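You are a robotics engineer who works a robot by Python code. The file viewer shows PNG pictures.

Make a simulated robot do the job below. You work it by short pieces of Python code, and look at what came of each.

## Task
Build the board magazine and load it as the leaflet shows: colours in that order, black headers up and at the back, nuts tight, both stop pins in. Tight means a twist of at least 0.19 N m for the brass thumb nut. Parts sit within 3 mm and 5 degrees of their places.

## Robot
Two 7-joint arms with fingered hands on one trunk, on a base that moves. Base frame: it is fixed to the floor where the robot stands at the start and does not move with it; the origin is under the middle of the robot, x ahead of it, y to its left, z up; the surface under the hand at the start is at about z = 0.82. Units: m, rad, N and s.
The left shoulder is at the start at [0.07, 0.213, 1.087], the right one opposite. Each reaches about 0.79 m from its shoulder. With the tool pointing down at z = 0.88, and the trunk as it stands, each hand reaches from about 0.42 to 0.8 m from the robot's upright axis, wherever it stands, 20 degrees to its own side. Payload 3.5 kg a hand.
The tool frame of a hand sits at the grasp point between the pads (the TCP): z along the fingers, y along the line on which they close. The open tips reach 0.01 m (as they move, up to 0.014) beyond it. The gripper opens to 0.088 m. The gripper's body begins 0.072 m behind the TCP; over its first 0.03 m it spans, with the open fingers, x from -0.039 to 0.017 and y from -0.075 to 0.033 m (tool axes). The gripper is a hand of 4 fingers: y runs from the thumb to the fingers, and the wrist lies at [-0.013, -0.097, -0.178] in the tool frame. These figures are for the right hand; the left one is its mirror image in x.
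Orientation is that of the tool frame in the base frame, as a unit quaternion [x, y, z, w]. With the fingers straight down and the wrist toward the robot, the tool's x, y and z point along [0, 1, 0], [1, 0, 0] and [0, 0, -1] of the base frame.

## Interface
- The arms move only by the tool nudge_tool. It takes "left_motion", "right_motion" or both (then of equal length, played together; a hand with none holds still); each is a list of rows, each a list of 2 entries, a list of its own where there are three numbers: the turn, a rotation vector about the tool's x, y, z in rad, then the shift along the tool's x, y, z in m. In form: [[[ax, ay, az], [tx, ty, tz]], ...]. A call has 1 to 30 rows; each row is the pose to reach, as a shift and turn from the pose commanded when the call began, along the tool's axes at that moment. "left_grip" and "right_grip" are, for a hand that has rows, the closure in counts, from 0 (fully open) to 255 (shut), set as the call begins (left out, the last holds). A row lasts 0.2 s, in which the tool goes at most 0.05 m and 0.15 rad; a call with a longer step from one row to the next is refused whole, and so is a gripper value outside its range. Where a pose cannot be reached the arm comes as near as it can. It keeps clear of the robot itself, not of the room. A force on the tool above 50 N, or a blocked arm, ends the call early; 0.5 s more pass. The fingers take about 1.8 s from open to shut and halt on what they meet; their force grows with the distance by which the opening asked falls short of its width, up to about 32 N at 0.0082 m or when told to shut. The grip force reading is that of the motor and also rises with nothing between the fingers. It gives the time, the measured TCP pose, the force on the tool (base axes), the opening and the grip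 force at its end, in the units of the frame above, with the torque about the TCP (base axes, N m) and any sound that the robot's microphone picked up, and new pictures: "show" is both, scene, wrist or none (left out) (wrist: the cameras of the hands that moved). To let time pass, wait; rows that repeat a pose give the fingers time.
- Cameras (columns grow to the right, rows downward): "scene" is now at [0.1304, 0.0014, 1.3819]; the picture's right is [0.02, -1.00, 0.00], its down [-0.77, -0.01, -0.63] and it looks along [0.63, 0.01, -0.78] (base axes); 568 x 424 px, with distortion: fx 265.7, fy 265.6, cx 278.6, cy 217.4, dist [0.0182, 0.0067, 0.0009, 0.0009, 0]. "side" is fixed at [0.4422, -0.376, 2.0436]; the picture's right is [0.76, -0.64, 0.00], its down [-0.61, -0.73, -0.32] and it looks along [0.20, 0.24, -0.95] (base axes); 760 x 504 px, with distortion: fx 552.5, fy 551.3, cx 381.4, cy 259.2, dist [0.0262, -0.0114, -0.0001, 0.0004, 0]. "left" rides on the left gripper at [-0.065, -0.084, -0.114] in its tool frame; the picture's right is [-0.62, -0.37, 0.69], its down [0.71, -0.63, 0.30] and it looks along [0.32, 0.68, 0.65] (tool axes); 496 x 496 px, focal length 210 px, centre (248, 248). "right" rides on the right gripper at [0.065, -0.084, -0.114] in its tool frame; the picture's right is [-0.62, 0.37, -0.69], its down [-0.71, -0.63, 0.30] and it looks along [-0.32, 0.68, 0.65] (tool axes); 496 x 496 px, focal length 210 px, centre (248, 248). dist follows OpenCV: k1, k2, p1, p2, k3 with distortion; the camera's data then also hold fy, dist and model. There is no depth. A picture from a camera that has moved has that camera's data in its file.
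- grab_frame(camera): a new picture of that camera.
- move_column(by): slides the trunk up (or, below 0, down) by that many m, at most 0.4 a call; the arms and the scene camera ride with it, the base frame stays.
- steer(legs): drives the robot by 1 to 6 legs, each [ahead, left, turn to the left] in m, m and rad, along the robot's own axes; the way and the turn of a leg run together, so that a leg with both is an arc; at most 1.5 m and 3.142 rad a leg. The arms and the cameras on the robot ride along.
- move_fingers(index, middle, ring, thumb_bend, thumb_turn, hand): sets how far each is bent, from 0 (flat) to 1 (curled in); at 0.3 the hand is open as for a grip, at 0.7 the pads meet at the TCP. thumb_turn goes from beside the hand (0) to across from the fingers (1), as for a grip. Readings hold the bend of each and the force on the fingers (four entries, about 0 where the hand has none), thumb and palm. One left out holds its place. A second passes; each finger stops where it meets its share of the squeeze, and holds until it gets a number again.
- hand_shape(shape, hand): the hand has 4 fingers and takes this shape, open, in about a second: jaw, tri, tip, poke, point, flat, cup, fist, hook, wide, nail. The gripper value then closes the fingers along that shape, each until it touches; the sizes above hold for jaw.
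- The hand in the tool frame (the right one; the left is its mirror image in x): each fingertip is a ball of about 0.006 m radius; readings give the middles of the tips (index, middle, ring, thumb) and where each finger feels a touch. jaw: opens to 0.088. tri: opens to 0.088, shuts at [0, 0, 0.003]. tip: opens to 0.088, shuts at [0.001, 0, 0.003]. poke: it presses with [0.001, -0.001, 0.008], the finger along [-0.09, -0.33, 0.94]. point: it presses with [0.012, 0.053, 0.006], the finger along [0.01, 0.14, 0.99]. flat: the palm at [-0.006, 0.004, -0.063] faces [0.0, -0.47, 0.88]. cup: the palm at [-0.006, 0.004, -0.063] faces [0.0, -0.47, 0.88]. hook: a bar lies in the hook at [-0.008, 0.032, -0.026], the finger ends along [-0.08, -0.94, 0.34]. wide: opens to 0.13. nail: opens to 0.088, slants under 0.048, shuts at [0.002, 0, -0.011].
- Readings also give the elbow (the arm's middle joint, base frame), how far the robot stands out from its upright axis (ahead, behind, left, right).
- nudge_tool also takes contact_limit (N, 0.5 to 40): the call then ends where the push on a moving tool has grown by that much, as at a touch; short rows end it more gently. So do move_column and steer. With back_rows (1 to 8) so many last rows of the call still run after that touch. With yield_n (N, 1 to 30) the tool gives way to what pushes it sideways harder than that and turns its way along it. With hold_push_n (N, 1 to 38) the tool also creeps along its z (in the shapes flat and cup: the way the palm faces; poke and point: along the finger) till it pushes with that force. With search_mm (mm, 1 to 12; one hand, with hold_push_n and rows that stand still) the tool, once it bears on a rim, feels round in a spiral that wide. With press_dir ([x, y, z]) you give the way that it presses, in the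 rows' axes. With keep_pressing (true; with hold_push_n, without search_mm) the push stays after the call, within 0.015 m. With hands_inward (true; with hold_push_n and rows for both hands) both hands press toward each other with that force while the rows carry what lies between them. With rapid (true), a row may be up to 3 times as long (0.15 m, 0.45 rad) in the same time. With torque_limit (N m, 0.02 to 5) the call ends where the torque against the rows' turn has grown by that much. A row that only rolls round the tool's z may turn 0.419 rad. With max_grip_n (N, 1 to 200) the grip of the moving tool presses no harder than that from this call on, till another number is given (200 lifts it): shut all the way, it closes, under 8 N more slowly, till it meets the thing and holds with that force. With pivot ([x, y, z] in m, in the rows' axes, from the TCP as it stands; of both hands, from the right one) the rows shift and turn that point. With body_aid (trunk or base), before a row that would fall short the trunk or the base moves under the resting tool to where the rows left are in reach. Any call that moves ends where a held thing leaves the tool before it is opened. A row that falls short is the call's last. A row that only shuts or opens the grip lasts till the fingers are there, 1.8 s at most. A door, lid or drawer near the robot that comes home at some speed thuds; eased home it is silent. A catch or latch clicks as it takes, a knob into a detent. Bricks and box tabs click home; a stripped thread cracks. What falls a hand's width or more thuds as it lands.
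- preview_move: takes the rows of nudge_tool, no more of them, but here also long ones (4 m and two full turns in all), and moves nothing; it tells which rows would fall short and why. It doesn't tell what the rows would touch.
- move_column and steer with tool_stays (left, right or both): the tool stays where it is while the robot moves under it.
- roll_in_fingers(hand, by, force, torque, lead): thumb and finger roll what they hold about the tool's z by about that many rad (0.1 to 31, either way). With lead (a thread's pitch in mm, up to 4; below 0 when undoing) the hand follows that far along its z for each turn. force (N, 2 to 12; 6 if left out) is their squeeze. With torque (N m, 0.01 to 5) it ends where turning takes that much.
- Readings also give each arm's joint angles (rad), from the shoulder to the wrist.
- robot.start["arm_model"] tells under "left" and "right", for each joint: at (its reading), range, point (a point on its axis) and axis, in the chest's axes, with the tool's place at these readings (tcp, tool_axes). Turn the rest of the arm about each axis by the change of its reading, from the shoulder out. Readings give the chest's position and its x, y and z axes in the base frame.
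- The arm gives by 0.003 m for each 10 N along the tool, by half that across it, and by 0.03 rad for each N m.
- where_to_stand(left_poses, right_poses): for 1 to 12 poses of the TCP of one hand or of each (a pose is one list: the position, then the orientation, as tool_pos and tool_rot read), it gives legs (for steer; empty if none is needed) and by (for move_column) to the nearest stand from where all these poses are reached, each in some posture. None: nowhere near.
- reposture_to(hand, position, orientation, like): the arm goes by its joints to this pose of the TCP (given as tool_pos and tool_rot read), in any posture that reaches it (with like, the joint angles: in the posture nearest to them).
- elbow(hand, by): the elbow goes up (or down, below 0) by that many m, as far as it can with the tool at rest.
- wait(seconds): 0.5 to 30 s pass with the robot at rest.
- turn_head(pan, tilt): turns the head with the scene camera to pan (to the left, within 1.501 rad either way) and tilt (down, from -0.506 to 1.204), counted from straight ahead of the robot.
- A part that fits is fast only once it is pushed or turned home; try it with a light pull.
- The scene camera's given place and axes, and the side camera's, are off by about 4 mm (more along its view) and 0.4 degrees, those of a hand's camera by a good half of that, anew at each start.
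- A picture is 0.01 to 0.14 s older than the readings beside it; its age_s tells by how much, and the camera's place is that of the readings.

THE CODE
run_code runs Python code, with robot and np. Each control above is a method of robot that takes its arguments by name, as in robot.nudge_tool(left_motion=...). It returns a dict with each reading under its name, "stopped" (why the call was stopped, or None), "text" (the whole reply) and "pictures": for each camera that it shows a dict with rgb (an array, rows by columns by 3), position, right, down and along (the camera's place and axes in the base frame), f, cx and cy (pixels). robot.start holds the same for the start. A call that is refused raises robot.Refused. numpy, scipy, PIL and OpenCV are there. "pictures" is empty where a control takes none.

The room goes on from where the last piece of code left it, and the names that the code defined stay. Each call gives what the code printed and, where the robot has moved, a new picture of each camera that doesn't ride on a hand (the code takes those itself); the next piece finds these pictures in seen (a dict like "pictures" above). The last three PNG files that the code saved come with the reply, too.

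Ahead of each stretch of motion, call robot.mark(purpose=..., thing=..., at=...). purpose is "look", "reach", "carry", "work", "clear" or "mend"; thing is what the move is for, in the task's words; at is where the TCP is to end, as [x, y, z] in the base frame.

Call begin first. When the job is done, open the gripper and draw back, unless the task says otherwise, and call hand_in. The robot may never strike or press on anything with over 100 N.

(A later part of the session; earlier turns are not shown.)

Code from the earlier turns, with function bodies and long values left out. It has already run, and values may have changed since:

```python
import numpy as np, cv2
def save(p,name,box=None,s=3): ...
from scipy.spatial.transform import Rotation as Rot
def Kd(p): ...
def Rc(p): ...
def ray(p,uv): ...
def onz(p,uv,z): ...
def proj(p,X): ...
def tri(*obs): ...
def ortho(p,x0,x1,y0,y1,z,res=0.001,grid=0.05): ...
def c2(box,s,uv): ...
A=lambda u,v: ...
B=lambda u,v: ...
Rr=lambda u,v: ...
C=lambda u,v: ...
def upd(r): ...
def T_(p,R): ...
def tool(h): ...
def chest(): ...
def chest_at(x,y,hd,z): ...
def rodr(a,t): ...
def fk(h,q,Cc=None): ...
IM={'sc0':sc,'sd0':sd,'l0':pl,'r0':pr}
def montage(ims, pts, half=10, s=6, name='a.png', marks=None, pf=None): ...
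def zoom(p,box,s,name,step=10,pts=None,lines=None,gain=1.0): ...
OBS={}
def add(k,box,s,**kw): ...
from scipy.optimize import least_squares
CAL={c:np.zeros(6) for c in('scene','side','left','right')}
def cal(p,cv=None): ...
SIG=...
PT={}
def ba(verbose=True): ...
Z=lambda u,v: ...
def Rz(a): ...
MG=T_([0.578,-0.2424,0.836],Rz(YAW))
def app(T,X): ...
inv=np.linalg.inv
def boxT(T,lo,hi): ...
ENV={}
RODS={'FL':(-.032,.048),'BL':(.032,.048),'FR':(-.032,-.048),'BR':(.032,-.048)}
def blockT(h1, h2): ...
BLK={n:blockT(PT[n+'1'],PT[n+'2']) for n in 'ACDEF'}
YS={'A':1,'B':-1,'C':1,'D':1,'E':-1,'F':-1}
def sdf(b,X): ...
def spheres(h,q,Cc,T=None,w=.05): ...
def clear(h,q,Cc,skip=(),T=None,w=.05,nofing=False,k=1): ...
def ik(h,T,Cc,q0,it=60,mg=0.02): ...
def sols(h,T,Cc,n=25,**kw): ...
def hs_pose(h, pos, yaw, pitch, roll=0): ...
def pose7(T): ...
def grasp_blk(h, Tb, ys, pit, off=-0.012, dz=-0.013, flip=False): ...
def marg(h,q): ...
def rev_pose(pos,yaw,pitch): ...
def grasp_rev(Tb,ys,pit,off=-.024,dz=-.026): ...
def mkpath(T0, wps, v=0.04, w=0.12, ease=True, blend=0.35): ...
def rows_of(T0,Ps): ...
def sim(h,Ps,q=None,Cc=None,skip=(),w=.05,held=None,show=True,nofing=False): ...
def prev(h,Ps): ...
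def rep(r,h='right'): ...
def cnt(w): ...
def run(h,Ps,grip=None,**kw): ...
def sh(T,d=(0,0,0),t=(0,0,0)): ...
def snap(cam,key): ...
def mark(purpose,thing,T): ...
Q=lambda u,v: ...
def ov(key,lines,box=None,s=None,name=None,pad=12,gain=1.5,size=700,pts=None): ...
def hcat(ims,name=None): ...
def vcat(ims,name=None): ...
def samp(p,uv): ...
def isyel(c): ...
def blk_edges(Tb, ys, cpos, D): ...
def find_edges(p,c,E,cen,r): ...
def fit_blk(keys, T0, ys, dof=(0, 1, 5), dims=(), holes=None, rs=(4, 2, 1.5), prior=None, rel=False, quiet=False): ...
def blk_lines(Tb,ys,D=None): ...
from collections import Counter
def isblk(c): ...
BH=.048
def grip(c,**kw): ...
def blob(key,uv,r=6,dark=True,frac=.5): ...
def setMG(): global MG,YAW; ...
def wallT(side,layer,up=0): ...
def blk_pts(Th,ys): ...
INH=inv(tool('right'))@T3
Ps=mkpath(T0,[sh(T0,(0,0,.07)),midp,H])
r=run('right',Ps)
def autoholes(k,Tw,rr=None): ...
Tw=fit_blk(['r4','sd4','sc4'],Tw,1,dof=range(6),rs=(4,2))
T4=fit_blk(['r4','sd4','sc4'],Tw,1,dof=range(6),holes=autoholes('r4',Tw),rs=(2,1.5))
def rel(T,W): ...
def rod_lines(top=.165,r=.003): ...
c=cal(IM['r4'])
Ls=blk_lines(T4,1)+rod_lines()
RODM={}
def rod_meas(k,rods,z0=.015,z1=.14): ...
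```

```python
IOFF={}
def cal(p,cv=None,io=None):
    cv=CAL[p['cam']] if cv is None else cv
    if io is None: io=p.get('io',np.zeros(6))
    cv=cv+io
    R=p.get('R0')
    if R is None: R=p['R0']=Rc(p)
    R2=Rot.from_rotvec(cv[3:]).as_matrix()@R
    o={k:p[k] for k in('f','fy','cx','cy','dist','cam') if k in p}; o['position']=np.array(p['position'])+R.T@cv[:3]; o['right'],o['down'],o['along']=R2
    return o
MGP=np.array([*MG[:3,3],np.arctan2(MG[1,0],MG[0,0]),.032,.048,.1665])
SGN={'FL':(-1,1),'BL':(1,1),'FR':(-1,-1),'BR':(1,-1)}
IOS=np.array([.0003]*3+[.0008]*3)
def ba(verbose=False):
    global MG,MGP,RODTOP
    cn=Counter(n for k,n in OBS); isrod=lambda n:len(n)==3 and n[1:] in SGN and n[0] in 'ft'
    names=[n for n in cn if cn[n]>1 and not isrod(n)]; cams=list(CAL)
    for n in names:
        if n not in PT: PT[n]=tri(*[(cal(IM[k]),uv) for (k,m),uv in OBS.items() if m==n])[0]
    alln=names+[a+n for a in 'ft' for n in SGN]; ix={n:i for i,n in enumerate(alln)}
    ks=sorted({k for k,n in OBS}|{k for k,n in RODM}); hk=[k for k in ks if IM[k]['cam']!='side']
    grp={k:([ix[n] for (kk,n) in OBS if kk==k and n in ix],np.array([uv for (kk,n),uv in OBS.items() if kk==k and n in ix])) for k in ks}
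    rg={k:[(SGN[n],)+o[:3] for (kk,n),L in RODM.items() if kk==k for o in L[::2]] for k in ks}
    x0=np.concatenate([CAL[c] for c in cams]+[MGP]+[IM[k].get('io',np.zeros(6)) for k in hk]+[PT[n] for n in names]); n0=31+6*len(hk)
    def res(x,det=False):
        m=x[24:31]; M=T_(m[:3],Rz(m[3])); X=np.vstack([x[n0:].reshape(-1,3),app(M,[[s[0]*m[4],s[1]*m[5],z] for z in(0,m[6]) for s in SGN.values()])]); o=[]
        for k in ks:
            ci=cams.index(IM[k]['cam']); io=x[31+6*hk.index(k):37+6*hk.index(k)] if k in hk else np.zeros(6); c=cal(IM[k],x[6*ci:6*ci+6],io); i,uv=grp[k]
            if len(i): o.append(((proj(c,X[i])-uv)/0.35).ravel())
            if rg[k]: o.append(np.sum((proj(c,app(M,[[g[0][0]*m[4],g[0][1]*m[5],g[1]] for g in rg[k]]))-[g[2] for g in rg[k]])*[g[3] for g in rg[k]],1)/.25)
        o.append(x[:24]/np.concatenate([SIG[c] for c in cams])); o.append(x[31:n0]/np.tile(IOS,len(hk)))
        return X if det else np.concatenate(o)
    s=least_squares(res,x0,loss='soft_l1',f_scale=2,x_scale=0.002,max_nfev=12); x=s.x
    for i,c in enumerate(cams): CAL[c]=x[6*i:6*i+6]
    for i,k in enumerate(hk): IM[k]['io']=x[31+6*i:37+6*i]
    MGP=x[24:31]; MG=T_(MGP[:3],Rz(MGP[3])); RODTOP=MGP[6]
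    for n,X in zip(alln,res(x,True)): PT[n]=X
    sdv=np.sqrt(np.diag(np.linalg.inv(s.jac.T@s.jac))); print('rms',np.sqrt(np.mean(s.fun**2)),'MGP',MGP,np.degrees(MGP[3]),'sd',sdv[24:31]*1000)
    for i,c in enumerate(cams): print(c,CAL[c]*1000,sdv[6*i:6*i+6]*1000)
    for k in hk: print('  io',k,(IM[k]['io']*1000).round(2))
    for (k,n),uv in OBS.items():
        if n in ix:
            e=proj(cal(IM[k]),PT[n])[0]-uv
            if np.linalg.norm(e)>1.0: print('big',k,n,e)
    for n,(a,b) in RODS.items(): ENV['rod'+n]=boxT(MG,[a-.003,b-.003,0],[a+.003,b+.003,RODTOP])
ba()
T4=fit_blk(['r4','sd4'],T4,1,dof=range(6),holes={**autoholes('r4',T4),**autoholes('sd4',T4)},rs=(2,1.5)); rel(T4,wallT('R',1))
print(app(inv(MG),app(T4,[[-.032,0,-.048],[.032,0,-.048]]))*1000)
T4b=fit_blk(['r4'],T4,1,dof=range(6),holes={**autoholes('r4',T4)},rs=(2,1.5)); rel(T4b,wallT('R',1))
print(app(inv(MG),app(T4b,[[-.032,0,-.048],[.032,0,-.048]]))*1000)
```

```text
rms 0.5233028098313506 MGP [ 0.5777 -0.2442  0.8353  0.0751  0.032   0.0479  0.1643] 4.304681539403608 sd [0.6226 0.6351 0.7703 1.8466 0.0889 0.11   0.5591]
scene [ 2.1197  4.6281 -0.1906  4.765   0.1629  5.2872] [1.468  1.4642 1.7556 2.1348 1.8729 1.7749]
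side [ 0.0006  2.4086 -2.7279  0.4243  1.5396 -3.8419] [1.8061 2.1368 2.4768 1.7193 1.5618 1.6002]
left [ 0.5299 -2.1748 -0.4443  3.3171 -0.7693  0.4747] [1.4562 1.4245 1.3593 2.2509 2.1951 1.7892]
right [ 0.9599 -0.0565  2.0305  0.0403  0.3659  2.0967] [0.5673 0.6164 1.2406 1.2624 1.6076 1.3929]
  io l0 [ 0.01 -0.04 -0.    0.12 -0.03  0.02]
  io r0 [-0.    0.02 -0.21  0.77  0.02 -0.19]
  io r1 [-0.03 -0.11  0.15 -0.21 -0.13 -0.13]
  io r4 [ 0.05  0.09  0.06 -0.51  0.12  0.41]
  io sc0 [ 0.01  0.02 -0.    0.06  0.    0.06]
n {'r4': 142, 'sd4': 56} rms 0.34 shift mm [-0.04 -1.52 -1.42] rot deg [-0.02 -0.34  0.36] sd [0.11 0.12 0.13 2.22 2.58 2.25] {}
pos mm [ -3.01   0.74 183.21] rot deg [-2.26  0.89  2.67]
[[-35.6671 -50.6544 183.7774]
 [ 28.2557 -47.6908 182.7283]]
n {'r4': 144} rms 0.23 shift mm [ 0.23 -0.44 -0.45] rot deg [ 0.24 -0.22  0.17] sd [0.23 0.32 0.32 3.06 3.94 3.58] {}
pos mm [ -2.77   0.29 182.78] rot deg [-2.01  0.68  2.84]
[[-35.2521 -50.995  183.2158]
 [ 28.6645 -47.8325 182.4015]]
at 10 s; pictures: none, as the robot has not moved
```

```python
def avgT(A_,B_): return T_((A_[:3,3]+B_[:3,3])/2,Rot.from_matrix([A_[:3,:3],B_[:3,:3]]).mean().as_matrix())
INH=inv(tool('right'))@avgT(T4,T4b)
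H=wallT('R',1,RODTOP+.004)@inv(INH)
r=run('right',mkpath(tool('right'),[H],v=.008,w=.03))
NS=[5]
def look(side=True):
    NS[0]+=1; n=NS[0]; snap('right','r%d'%n); snap('side','sd%d'%n); snap('scene','sc%d'%n); return 'r%d'%n,'sd%d'%n,'sc%d'%n
def meas_blk(ys,side,useholes=True,show=True,usesd=True,rs=(3,2)):
    global INH
    kr,ks,kc=look(); Tw=tool('right')@INH; keys=[kr]+([ks] if usesd else [])
    Tw=fit_blk(keys,Tw,ys,dof=range(6),rs=rs,prior=[.003]*3+[.06]*3)
    hh=autoholes(kr,Tw) if useholes else None
    Tw=fit_blk(keys,Tw,ys,dof=range(6),holes=hh,rs=(2,1.5),prior=[.003]*3+[.06]*3)
    INH=inv(tool('right'))@Tw; rel(Tw,wallT(side,1))
    print('hole bottoms vs rod tips mm',(app(inv(MG),app(Tw,[[-.032,0,-.048],[.032,0,-.048]]))-[[sx*.032,.0479 if side=='L' else -.0479,RODTOP] for sx in(-1,1)]).round(5)*1000)
    if show:
        Ls=blk_lines(Tw,ys); u=proj(cal(IM[kr]),np.vstack(Ls)); bx=(int(u[:,0].min()-15),int(u[:,1].min()-15),int(u[:,0].max()+15),int(u[:,1].max()+45))
        u=proj(cal(IM[ks]),np.vstack(Ls)); bs=(int(u[:,0].min()-12),int(u[:,1].min()-12),int(u[:,0].max()+12),int(u[:,1].max()+12))
        Ls+=rod_lines(RODTOP,.0027); vcat([ov(kr,Ls,box=bx),ov(ks,Ls,box=bs,size=500)],'a.png')
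    return Tw
Tw=meas_blk(1,'R')
```

```text
t 11.9 stopped: None | pos [0.572, -0.2925, 1.0386] F [0.0, 0.0, -1.5] M [0.0, -0.01, 0.01] w 0.0105 ff 31.8
  q [2.471, 0.349, 0.6, 2.086, 1.377, 0.565, 1.772] elbow [0.2648, -0.2986, 1.2943] chest [0.0029, 0.0007, 1.0881] fingers [17.7, 7.7, 6.1, 0.1, 31.6, 0.1]
  extra {'right_touch': [[0.0048, 0.0089, 0.0036], [-0.0088, 0.0074, 0.0029], [-0.0231, 0.0062, 0.0001], [0.0, -0.012, 0.0021]], "right joints allow a turn about the tool's z of": [2.618, -0.873]}
  err mm [-1.0336 -0.1557  1.3534] deg [-0.0032  0.1354 -0.4907]
n {'r6': 144, 'sd6': 56} rms 0.31 shift mm [-0.08  1.02  2.48] rot deg [-2.06  0.22  1.06] sd [0.34 0.12 0.14 2.3  5.23 4.3 ] {}
n {'r6': 142, 'sd6': 58} rms 0.33 shift mm [-0.08 -0.03 -0.08] rot deg [ 0.02  0.07 -0.07] sd [0.11 0.12 0.14 2.29 2.72 2.42] {}
pos mm [ -1.16   0.83 171.99] rot deg [-2.03  0.43  0.5 ]
hole bottoms vs rod tips mm [[-1.52 -1.24  8.01]
 [-1.52 -0.69  7.51]]
r6 box (149, 240, 301, 387) s 4
sd6 box (377, 317, 441, 385) s 7
at 12 s; pictures: scene, side, a.png
```

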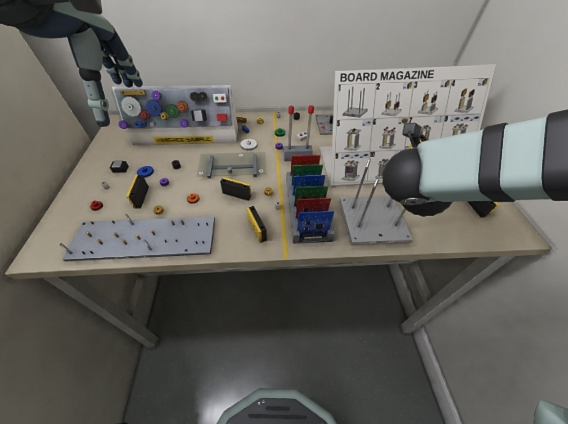

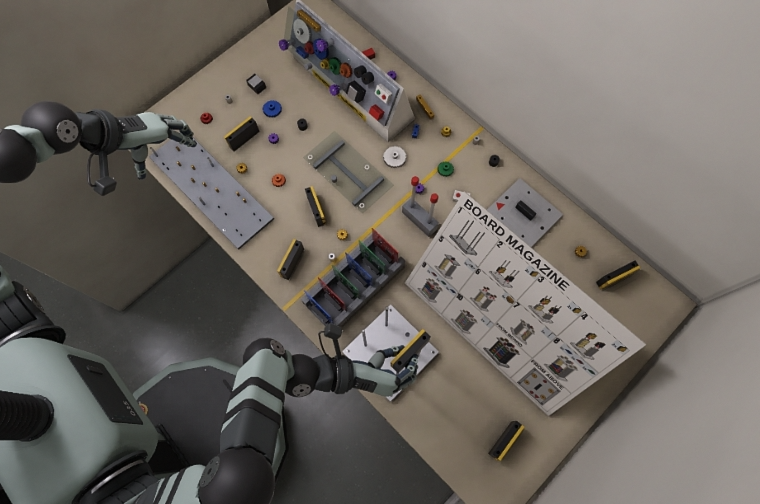

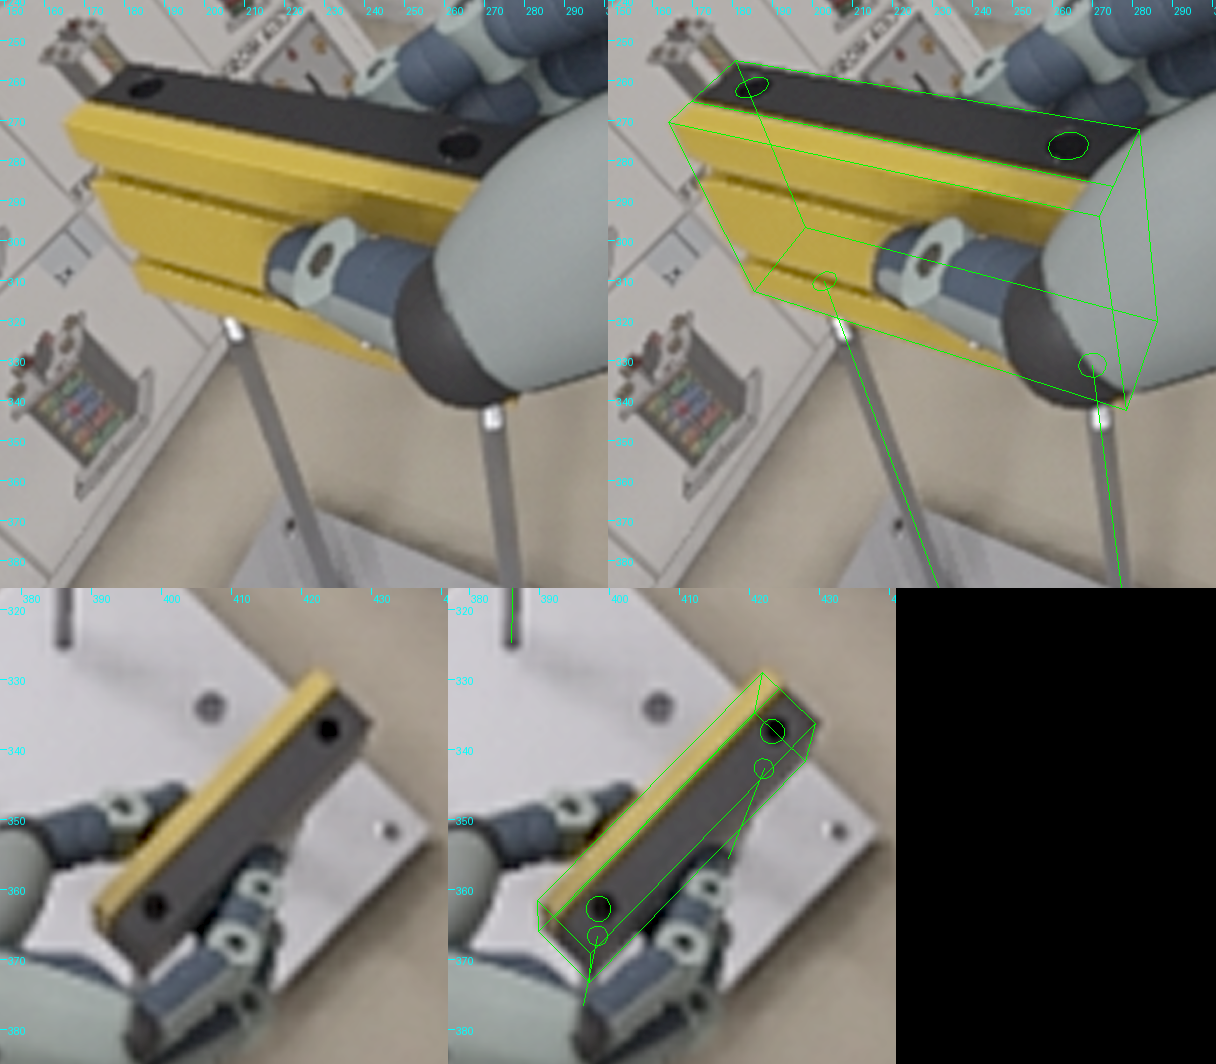

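```python
H=wallT('R',1,RODTOP+.004)@inv(INH)
Ps=[H,H]+[sh(H,(0,0,-.003*i)) for i in range(1,7)]
r=run('right',Ps,contact_limit=4)
Tw=meas_blk(1,'R')
```

```text
t 13.9 stopped: None | pos [0.5736, -0.2918, 1.0161] F [-0.3, 0.4, -1.1] M [-0.04, 0.03, 0.03] w 0.0104 ff 32.0
  q [2.494, 0.204, 0.428, 2.098, 1.194, 0.538, 1.88] elbow [0.2666, -0.2588, 1.3025] chest [0.0034, 0.0002, 1.0869] fingers [17.5, 7.6, 6.2, 0.0, 31.5, 0.0]
  extra {'right_touch': [[0.0053, 0.0082, 0.0031], [-0.0086, 0.0084, 0.0026], [-0.0231, 0.0066, 0.0003], [0.0003, -0.012, 0.0022]], "right joints allow a turn about the tool's z of": [2.618, -2.094]}
  err mm [ 0.3042  0.7708 -0.6978] deg [-0.0566  0.0719  0.06  ]
n {'r7': 144, 'sd7': 60} rms 0.32 shift mm [-0.41 -0.65 -0.04] rot deg [-0.36  0.34  0.35] sd [0.34 0.13 0.15 2.31 4.94 4.01] {}
n {'r7': 141, 'sd7': 58} rms 0.32 shift mm [ 0.18 -0.08 -0.15] rot deg [ 0.08  0.19 -0.21] sd [0.12 0.13 0.15 2.34 2.96 2.46] {}
pos mm [  0.16   0.04 149.36] rot deg [-0.34  0.6   0.2 ]
hole bottoms vs rod tips mm [[ -0.34  -0.46 -14.56]
 [ -0.34  -0.23 -15.23]]
r7 box (148, 240, 301, 387) s 4
sd7 box (377, 319, 441, 385) s 7
at 14 s; pictures: scene, side, a.png
```

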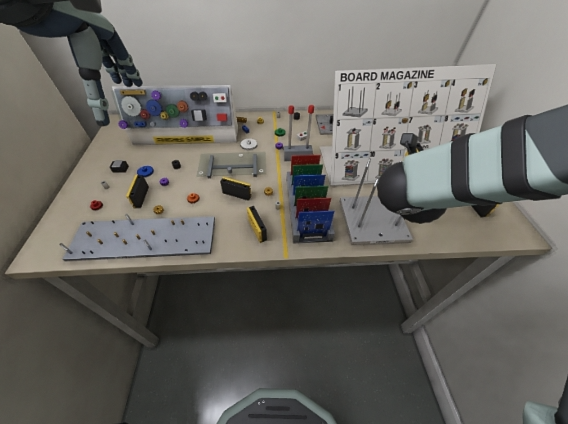

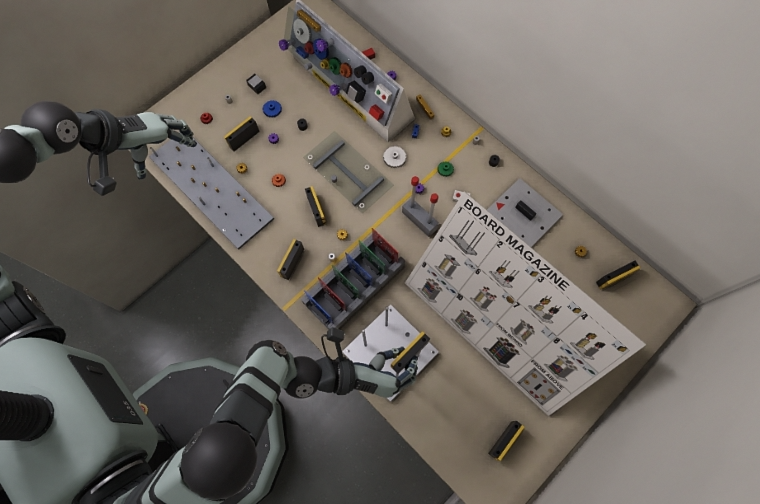

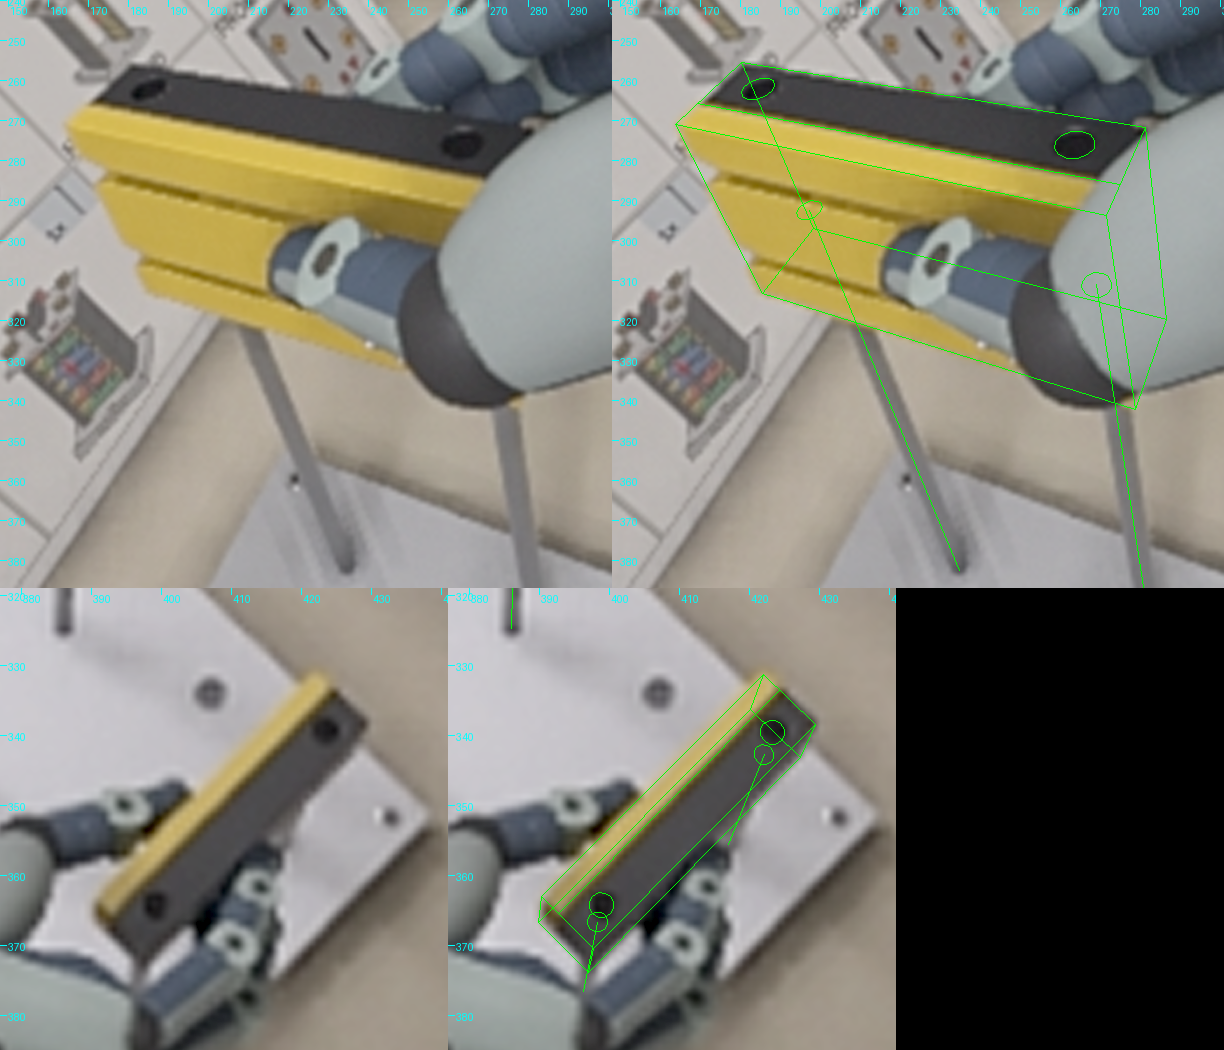

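```python
Hs=wallT('R',1,-.002)@inv(INH)
Ps=mkpath(tool('right'),[sh(Hs,(0,0,.008))],v=.02,ease=False)+[sh(Hs,(0,0,z)) for z in(.005,.0025,0)]
sim('right',Ps,w=.016)
r=run('right',Ps,contact_limit=7)
Tw=meas_blk(1,'R')
```

```text
11 rows; ik err 0.0000; margin 0.18; q [1.99 0.06 0.33 1.92 1.28 0.76 2.24] elbow [ 0.352 -0.221  1.182] 
   [(0.001, 'base', 'finger', 10), (0.006, 'rodFR', 'finger', 0), (0.018, 'table', 'finger', 10), (0.027, 'rodBR', 'finger', 0), (0.03, 'rodFL', 'cam', 6), (0.079, 'rodBL', 'finger', 0)]
t 21.0 stopped: stopped in row 11 (right hand): the force on the tool changed by as much as was asked; the commanded pose now lies on the row's line, as far along as the tool got | pos [0.5732, -0.293, 0.8684] F [0.6, -0.4, 2.6] M [-0.01, 0.03, 0.01] w 0.0104 ff 31.8
  q [2.014, 0.023, 0.284, 1.939, 1.241, 0.744, 2.26] elbow [0.3504, -0.212, 1.1885] chest [0.0024, 0.0007, 1.0877] fingers [17.8, 7.3, 6.2, 0.1, 31.2, 0.1]
  extra {'right_touch': [[0.0051, 0.008, 0.0022], [-0.0082, 0.0063, 0.0026], [-0.0227, 0.0058, -0.0002], [-0.0002, -0.0124, 0.0019]], "right joints allow a turn about the tool's z of": [2.793, -0.698], 'stopped in row 11 (right hand)': "the force on the tool changed by as much as was asked; the commanded pose now lies on the row's line, as far along as the tool got"}
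  err mm [-0.4079 -1.2882  3.7369] deg [-0.1109  0.3285  0.2253]
n {'r8': 141, 'sd8': 42} rms 0.29 shift mm [-0.03  1.88 -0.86] rot deg [ 0.11 -0.14 -0.66] sd [0.29 0.16 0.18 2.46 5.17 4.4 ] {}
n {'r8': 136, 'sd8': 39} rms 2.11 shift mm [-5.09 -0.15 -0.14] rot deg [-0.48 -4.09  3.68] sd [0.21 0.24 0.27 3.08 4.91 4.38] {}
pos mm [-5.54  0.57  0.71] rot deg [-0.47 -3.89  3.25]
hole bottoms vs rod tips mm [[  -2.15   -1.66 -165.6 ]
 [  -2.4     1.99 -161.27]]
r8 box (151, 240, 304, 387) s 4
sd8 box (375, 333, 433, 395) s 8
at 21 s; pictures: scene, side, a.png
```

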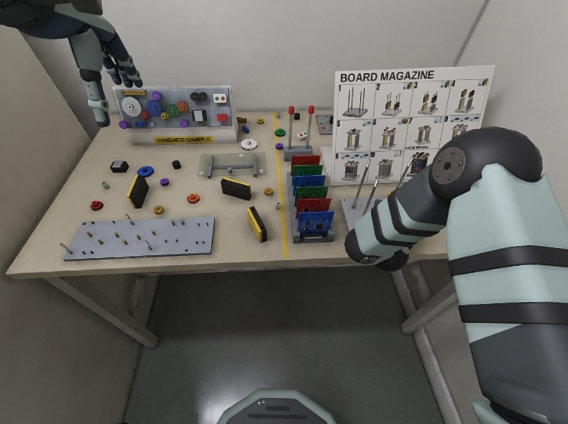

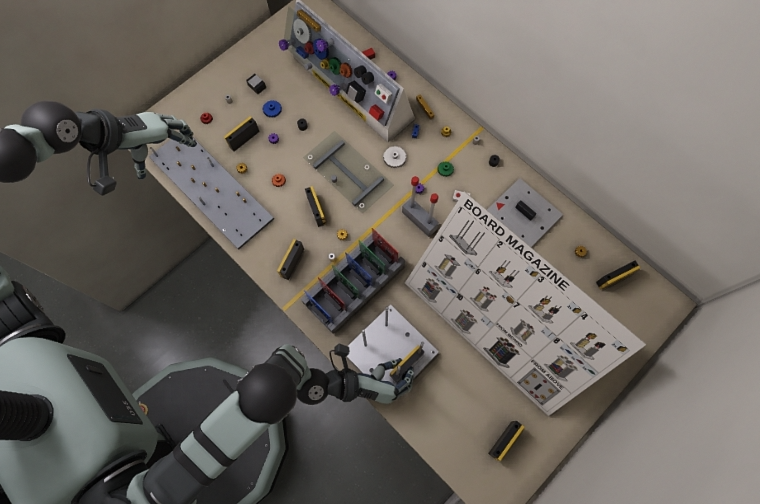

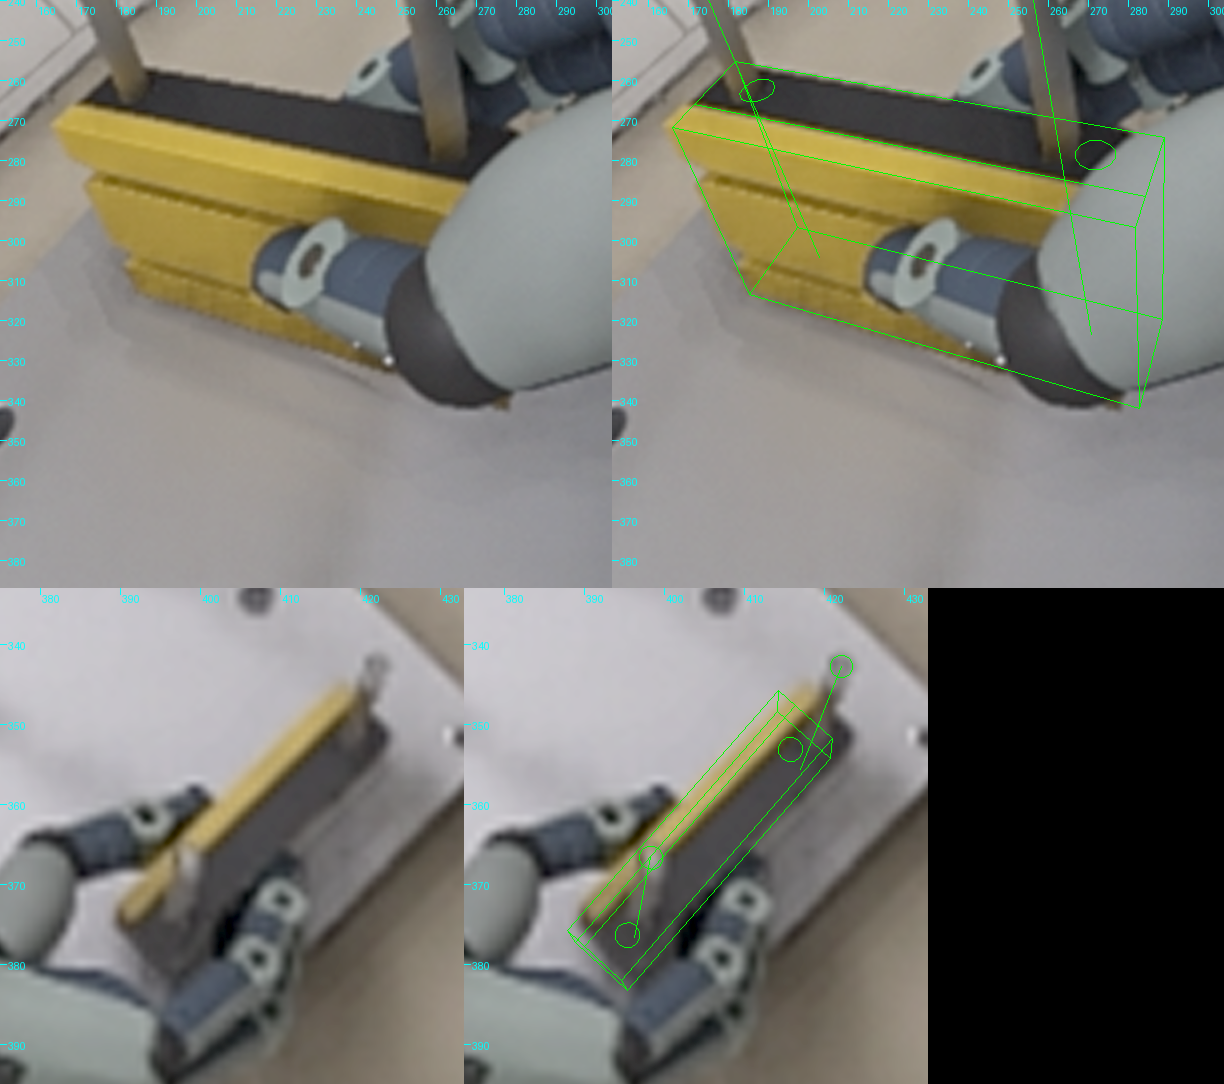

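```python
I7=inv(IM['r7']['tool'])@fit_blk(['r7','sd7'],IM['r7']['tool']@inv(IM['r8']['tool'])@wallT('R',1),1,dof=range(6),rs=(3,2))
print('block y in tool',I7[:3,1])
for n,ks in(('A',['sd0','sc0','l0']),('B',['sd0','sc0','l0','r0']),('C',['sd0','sc0','l0']),('E',['sd0','sc0','r0']),('F',['sd0'])):
    T=BLK[n].copy(); T[2,3]=.868
    BLK[n]=fit_blk(ks,T,YS[n],dof=(0,1,2,5) if n!='F' else (0,1,5),rs=(4,3,2,1.5)); print(n,BLK[n][:3,3],np.degrees(np.arctan2(BLK[n][1,0],BLK[n][0,0])))
    ENV['blk'+n]=boxT(BLK[n],[-.042,min(-.0065*YS[n],.0125*YS[n]),-.048],[.042,max(-.0065*YS[n],.0125*YS[n]),0])
def setwall(side,n):
    s=1 if side=='R' else -1; ENV['stack'+side]=boxT(wallT(side,0),[-.042,min(-.0065*s,.0125*s),0],[.042,max(-.0065*s,.0125*s),BH*n])
setwall('R',1)
def tw(T,a): return T@T_([0,0,0],Rz(np.radians(a)))
G=tw(grasp_blk('right',BLK['E'],-1,45,off=-.010,dz=-.014),0)
T0=tool('right'); print('tool z',T0[:3,2],' wall normal in tool',T0[:3,:3].T@MG[:3,1])
pre=sh(G,(0,0,.03),(0,0,-.035))
back=sh(T0,(-.062,-.005,.045))
Ps=mkpath(T0,[back,T_([.52,-.42,.93],pre[:3,:3]),pre]); q=sim('right',Ps,w=.045); prev('right',Ps)
q=sim('right',mkpath(pre,[G]),q=q,w=.045,skip=('blkE',))
Ih=inv(tw(G,-6))@BLK['E']; H=wallT('L',1,RODTOP+.012)@inv(Ih)
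q=sim('right',mkpath(G,[sh(G,(0,0,.08)),sh(H,(-.02,-.2,.012)),H]),q=q,w=.016,skip=('blkE',),held=blk_pts(Ih,-1))
q=sim('right',mkpath(H,[wallT('L',1)@inv(Ih)],v=.02),q=q,w=.016)
```

```text
n {'r7': 142, 'sd7': 58} rms 0.29 shift mm [-0.95 -1.08  1.89] rot deg [-0.17 -0.05  0.59] sd [0.35 0.13 0.15 2.28 5.19 4.17] {}
block y in tool [ 0.0698 -0.9974 -0.0154]
n {'sd0': 48, 'sc0': 53, 'l0': 96} rms 0.2 shift mm [-1.33 -0.84  2.37] rot deg [0.   0.   0.24] sd [0.21 0.11 0.37 3.68] {}
A [0.5376 0.0596 0.8704] 25.93211814631493
n {'sd0': 46, 'sc0': 30, 'l0': 66, 'r0': 79} rms 0.28 shift mm [-1.84 -0.35  1.19] rot deg [0.   0.   0.08] sd [0.29 0.15 0.43 3.24] {}
B [0.6584 0.1306 0.8692] 70.48685746559725
n {'sd0': 58, 'sc0': 44, 'l0': 52} rms 0.29 shift mm [-0.67 -1.21  1.83] rot deg [0.   0.   0.16] sd [0.55 0.58 0.94 6.3 ] {}
C [0.6443 0.3979 0.8698] 3.503133427313995
n {'sd0': 53, 'sc0': 51, 'r0': 44} rms 0.35 shift mm [ 0.24 -2.21 -0.85] rot deg [ 0.   0.  -0.4] sd [0.32 0.2  0.33 6.18] {}
E [ 0.6357 -0.5342  0.8672] 10.144471952589793
n {'sd0': 45} rms 0.21 shift mm [ 0.13 -1.62  0.  ] rot deg [0.  0.  0.3] sd [0.6  0.19 7.38] {}
F [ 1.0782 -0.442   0.868 ] -13.97551721457594
tool z [ 0.8662  0.0573 -0.4964]  wall normal in tool [ 0.0774 -0.997  -0.0079]
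10 rows; ik err 0.0001; margin 0.13; q [ 2.36  0.76 -0.03  1.51  0.31  0.34  0.73] elbow [ 0.24  -0.417  1.219] 
   [(0.008, 'stackR', 'finger', 0), (0.017, 'base', 'finger', 0), (0.018, 'rodFR', 'finger', 1), (0.023, 'blkE', 'finger', 8), (0.033, 'table', 'finger', 0), (0.044, 'rodFL', 'cam', 0)]
every row is in reach
3 rows; ik err 0.0000; margin 0.69; q [2.1  0.73 0.07 1.35 0.25 0.36 0.79] elbow [ 0.276 -0.407  1.175] 
   [(0.008, 'table', 'finger', 2), (0.063, 'wallR', 'finger', 0), (0.102, 'leaflet', 'finger', 2), (0.102, 'leafstand', 'finger', 2), (0.141, 'rodFR', 'cam', 2)]
14 rows; ik err 0.0000; margin 0.17; q [ 2.63 -0.03  0.55  1.94  1.11  0.01  1.65] elbow [ 0.235 -0.188  1.333] 
   [(0.014, 'rodBL*', 'held', 13), (0.014, 'rodFL*', 'held', 13), (0.015, 'table*', 'held', 0), (0.017, 'rodBR*', 'held', 10), (0.017, 'rodFR*', 'held', 10), (0.025, 'table', 'finger', 0)]
11 rows; ik err 0.0001; margin 0.22; q [ 2.15 -0.18  0.42  1.89  1.13  0.31  2.  ] elbow [ 0.325 -0.147  1.224] 
   [(0.004, 'rodFL', 'finger', 3), (0.01, 'base', 'finger', 10), (0.026, 'brd1', 'hand', 9), (0.026, 'table', 'finger', 10), (0.029, 'rodBL', 'finger', 2), (0.048, 'stackR', 'finger', 8)]
at 21 s; pictures: scene, side
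```

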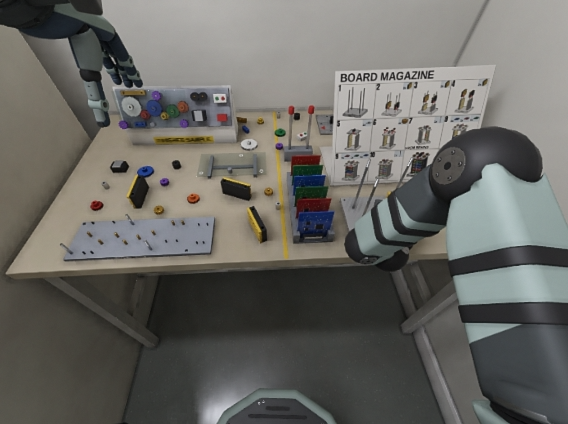

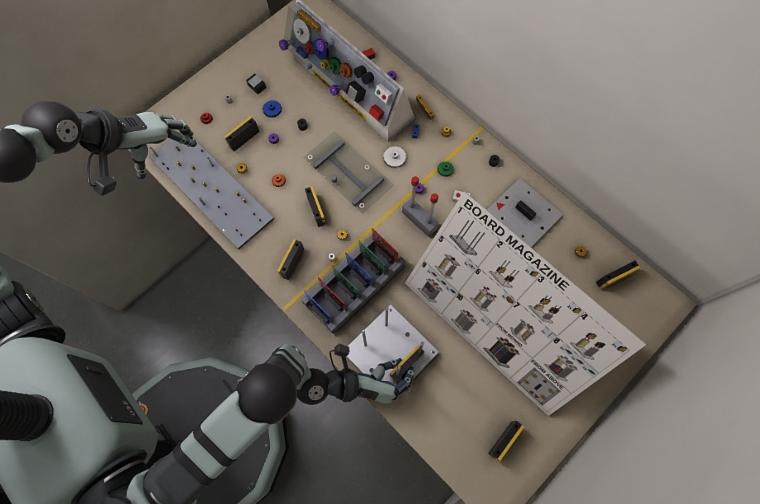

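```python
def dense(Ps,T0,n=3):
    o=[]
    for T in Ps:
        rv=Rot.from_matrix(T0[:3,:3].T@T[:3,:3]).as_rotvec()
        o+=[T_(T0[:3,3]*(1-t)+T[:3,3]*t,T0[:3,:3]@Rot.from_rotvec(rv*t).as_matrix()) for t in np.arange(1,n+1)/n]; T0=T
    return o
def chk(Ps,T0=None,**kw): return sim('right',dense(Ps,tool('right') if T0 is None else T0),**kw)
G=tw(grasp_blk('right',BLK['E'],-1,45,off=-.010,dz=-.014),-4.5)
pre=sh(G,(0,0,.03),(0,0,-.035)); back=sh(T0,(-.078,-.006,.045))
Ps=mkpath(T0,[back,T_([.51,-.42,.93],pre[:3,:3]),pre]); q=chk(Ps,w=.048)
mark('clear','guide block',back)
grip(cnt(.048))
mark('reach','guide block',G)
Ps=mkpath(tool('right'),[back,T_([.51,-.42,.93],pre[:3,:3]),pre])
r=run('right',Ps)
kr,ks,kc=look()
Te=fit_blk([kr,'sd0','sc0'],BLK['E'],-1,dof=(0,1,2,5),rs=(4,2,1.5))
Ls=blk_lines(Te,-1); ov(kr,Ls,pad=20,name='a.png')
```

```text
33 rows; ik err 0.0002; margin 0.09; q [ 2.37  0.77 -0.07  1.53  0.23  0.39  0.66] elbow [ 0.238 -0.419  1.218] 
   [(0.009, 'stackR', 'finger', 4), (0.01, 'base', 'finger', 0), (0.019, 'rodFR', 'finger', 3), (0.024, 'blkE', 'finger', 29), (0.025, 'table', 'finger', 0), (0.035, 'rodFL', 'cam', 0)]
t 22.7 stopped: None | pos [0.5746, -0.2921, 0.8662] F [0.3, 0.6, -0.4] M [0.02, 0.01, 0.02] w 0.047 ff 0.0
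  q [2.012, 0.023, 0.284, 1.936, 1.239, 0.742, 2.258] elbow [0.3504, -0.212, 1.1885] chest [0.0027, 0.0005, 1.0878] fingers [0.0, 0.0, 0.0, 0.0, 0.1, 0.0]
  extra {'left_mean force': [0.14, 0.04, 0.02], 'right_mean force': [-0.5, -0.27, 0.91], "right joints allow a turn about the tool's z of": [2.793, -0.698]}
t 26.0 stopped: None | pos [0.6028, -0.5445, 0.9105] F [-0.2, -0.2, -0.3] M [0.01, 0.02, 0.03] w 0.0472 ff 0.1
  q [2.335, 0.579, -0.281, 1.552, 0.086, 0.374, 0.874] elbow [0.2653, -0.3798, 1.2365] chest [0.0027, -0.001, 1.0889] fingers [0.0, 0.1, 0.0, 0.0, 0.1, 0.0]
  extra {"right joints allow a turn about the tool's z of": [1.745, -1.745]}
  err mm [ 0.7829 -1.2035  2.5975] deg [ 0.042  -0.4635 -0.2105]
n {'r9': 143, 'sd0': 51, 'sc0': 51} rms 0.3 shift mm [-0.79  0.5   0.53] rot deg [0.   0.   0.01] sd [0.22 0.15 0.28 2.  ] {}
r9 box (134, 258, 265, 376) s 5
at 26 s; pictures: scene, side, a.png
```

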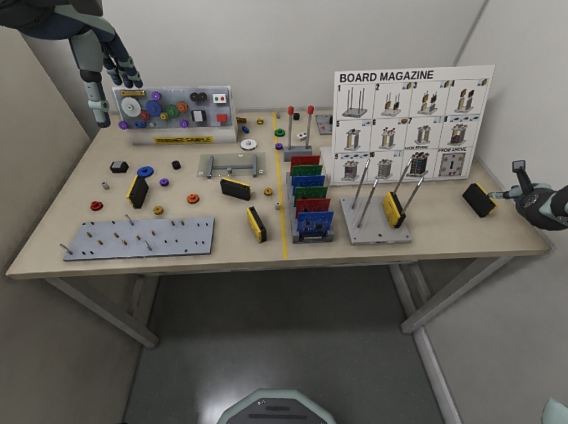

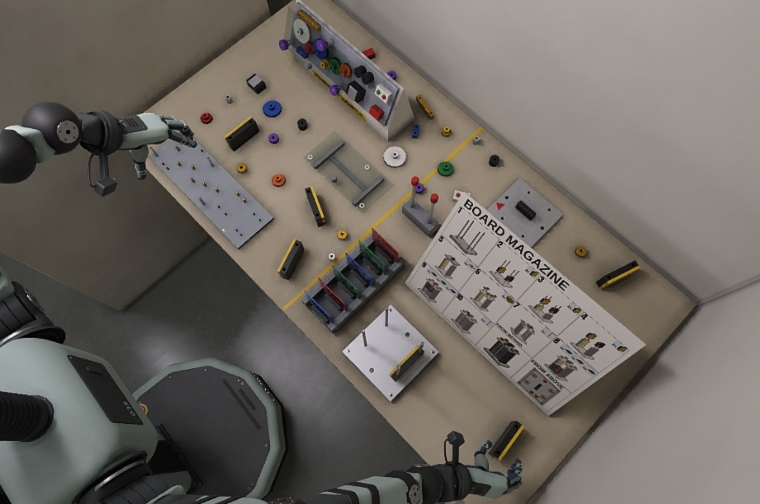

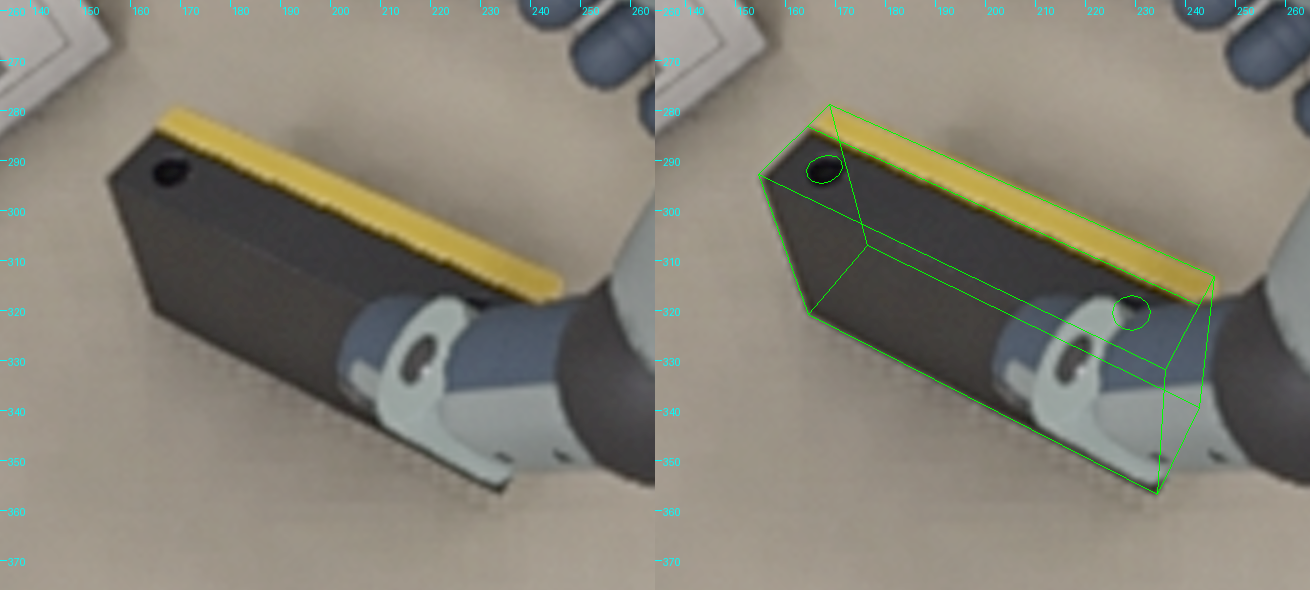

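```python
BLK['E']=Te
G=tw(grasp_blk('right',Te,-1,45,off=-.010,dz=-.014),-4.5)
r=run('right',mkpath(tool('right'),[G],v=.025))
r=grip(255); print(r['right_fingertips'])
del ENV['blkE']
INH=inv(tool('right'))@Te
Tw=meas_blk(-1,'L',rs=(5,3,2)); rel(Tw,Te); print(INH[:3,1])
```

```text
t 27.3 stopped: None | pos [0.6228, -0.5377, 0.8514] F [-0.2, -1.2, 0.3] M [0.0, -0.01, 0.0] w 0.0472 ff 0.0
  q [2.108, 0.585, -0.173, 1.405, 0.093, 0.403, 0.92] elbow [0.2943, -0.3819, 1.1888] chest [0.003, -0.0011, 1.0889] fingers [0.0, 0.1, 0.1, 0.1, 0.1, 0.0]
  extra {"right joints allow a turn about the tool's z of": [1.571, -1.92]}
  err mm [-2.7133  0.8888 -2.2882] deg [ 0.1803  0.1761 -0.1493]
t 29.6 stopped: None | pos [0.6233, -0.5393, 0.8515] F [-0.7, 0.1, 0.7] M [0.03, -0.08, 0.0] w 0.0118 ff 32.0
  q [2.107, 0.583, -0.173, 1.405, 0.093, 0.405, 0.92] elbow [0.2943, -0.3819, 1.1888] chest [0.0028, -0.0009, 1.0889] fingers [18.7, 7.9, 3.3, 0.0, 30.0, 0.0]
  extra {'left_mean force': [0.17, -0.08, -0.05], 'right_mean force': [0.11, -0.17, 0.12], 'right_touch': [[0.0041, 0.0092, 0.0034], [-0.0102, 0.0058, 0.0024], [-0.023, 0.0027, -0.0003], [0.0013, -0.0116, 0.0018]], "right joints allow a turn about the tool's z of": [1.571, -1.92]}
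[[0.0052, 0.0121, 0.0038], [-0.0114, 0.009, 0.0033], [-0.0232, 0.0069, -0.0002], [0.0012, -0.015, 0.003]]
n {'r10': 175, 'sd10': 42} rms 0.23 shift mm [1.24 0.84 1.72] rot deg [ 4.96 -0.19 -5.31] sd [0.31 0.2  0.2  2.81 5.29 4.15] {}
n {'r10': 175, 'sd10': 41} rms 0.32 shift mm [-0.06 -0.02 -0.11] rot deg [-0.06 -0.07 -0.03] sd [0.21 0.19 0.19 2.69 3.92 3.03] {}
pos mm [  36.27 -340.24  -14.05] rot deg [ 4.9  -0.01  0.5 ]
hole bottoms vs rod tips mm [[  36.26 -336.31 -178.16]
 [  36.26 -335.76 -178.12]]
r10 box (148, 221, 294, 389) s 4
sd10 box (472, 408, 536, 470) s 7
pos mm [1.18 0.84 1.61] rot deg [ 4.89 -0.26 -5.35]
[ 0.202  -0.9794  0.005 ]
at 30 s; pictures: scene, side, a.png
```

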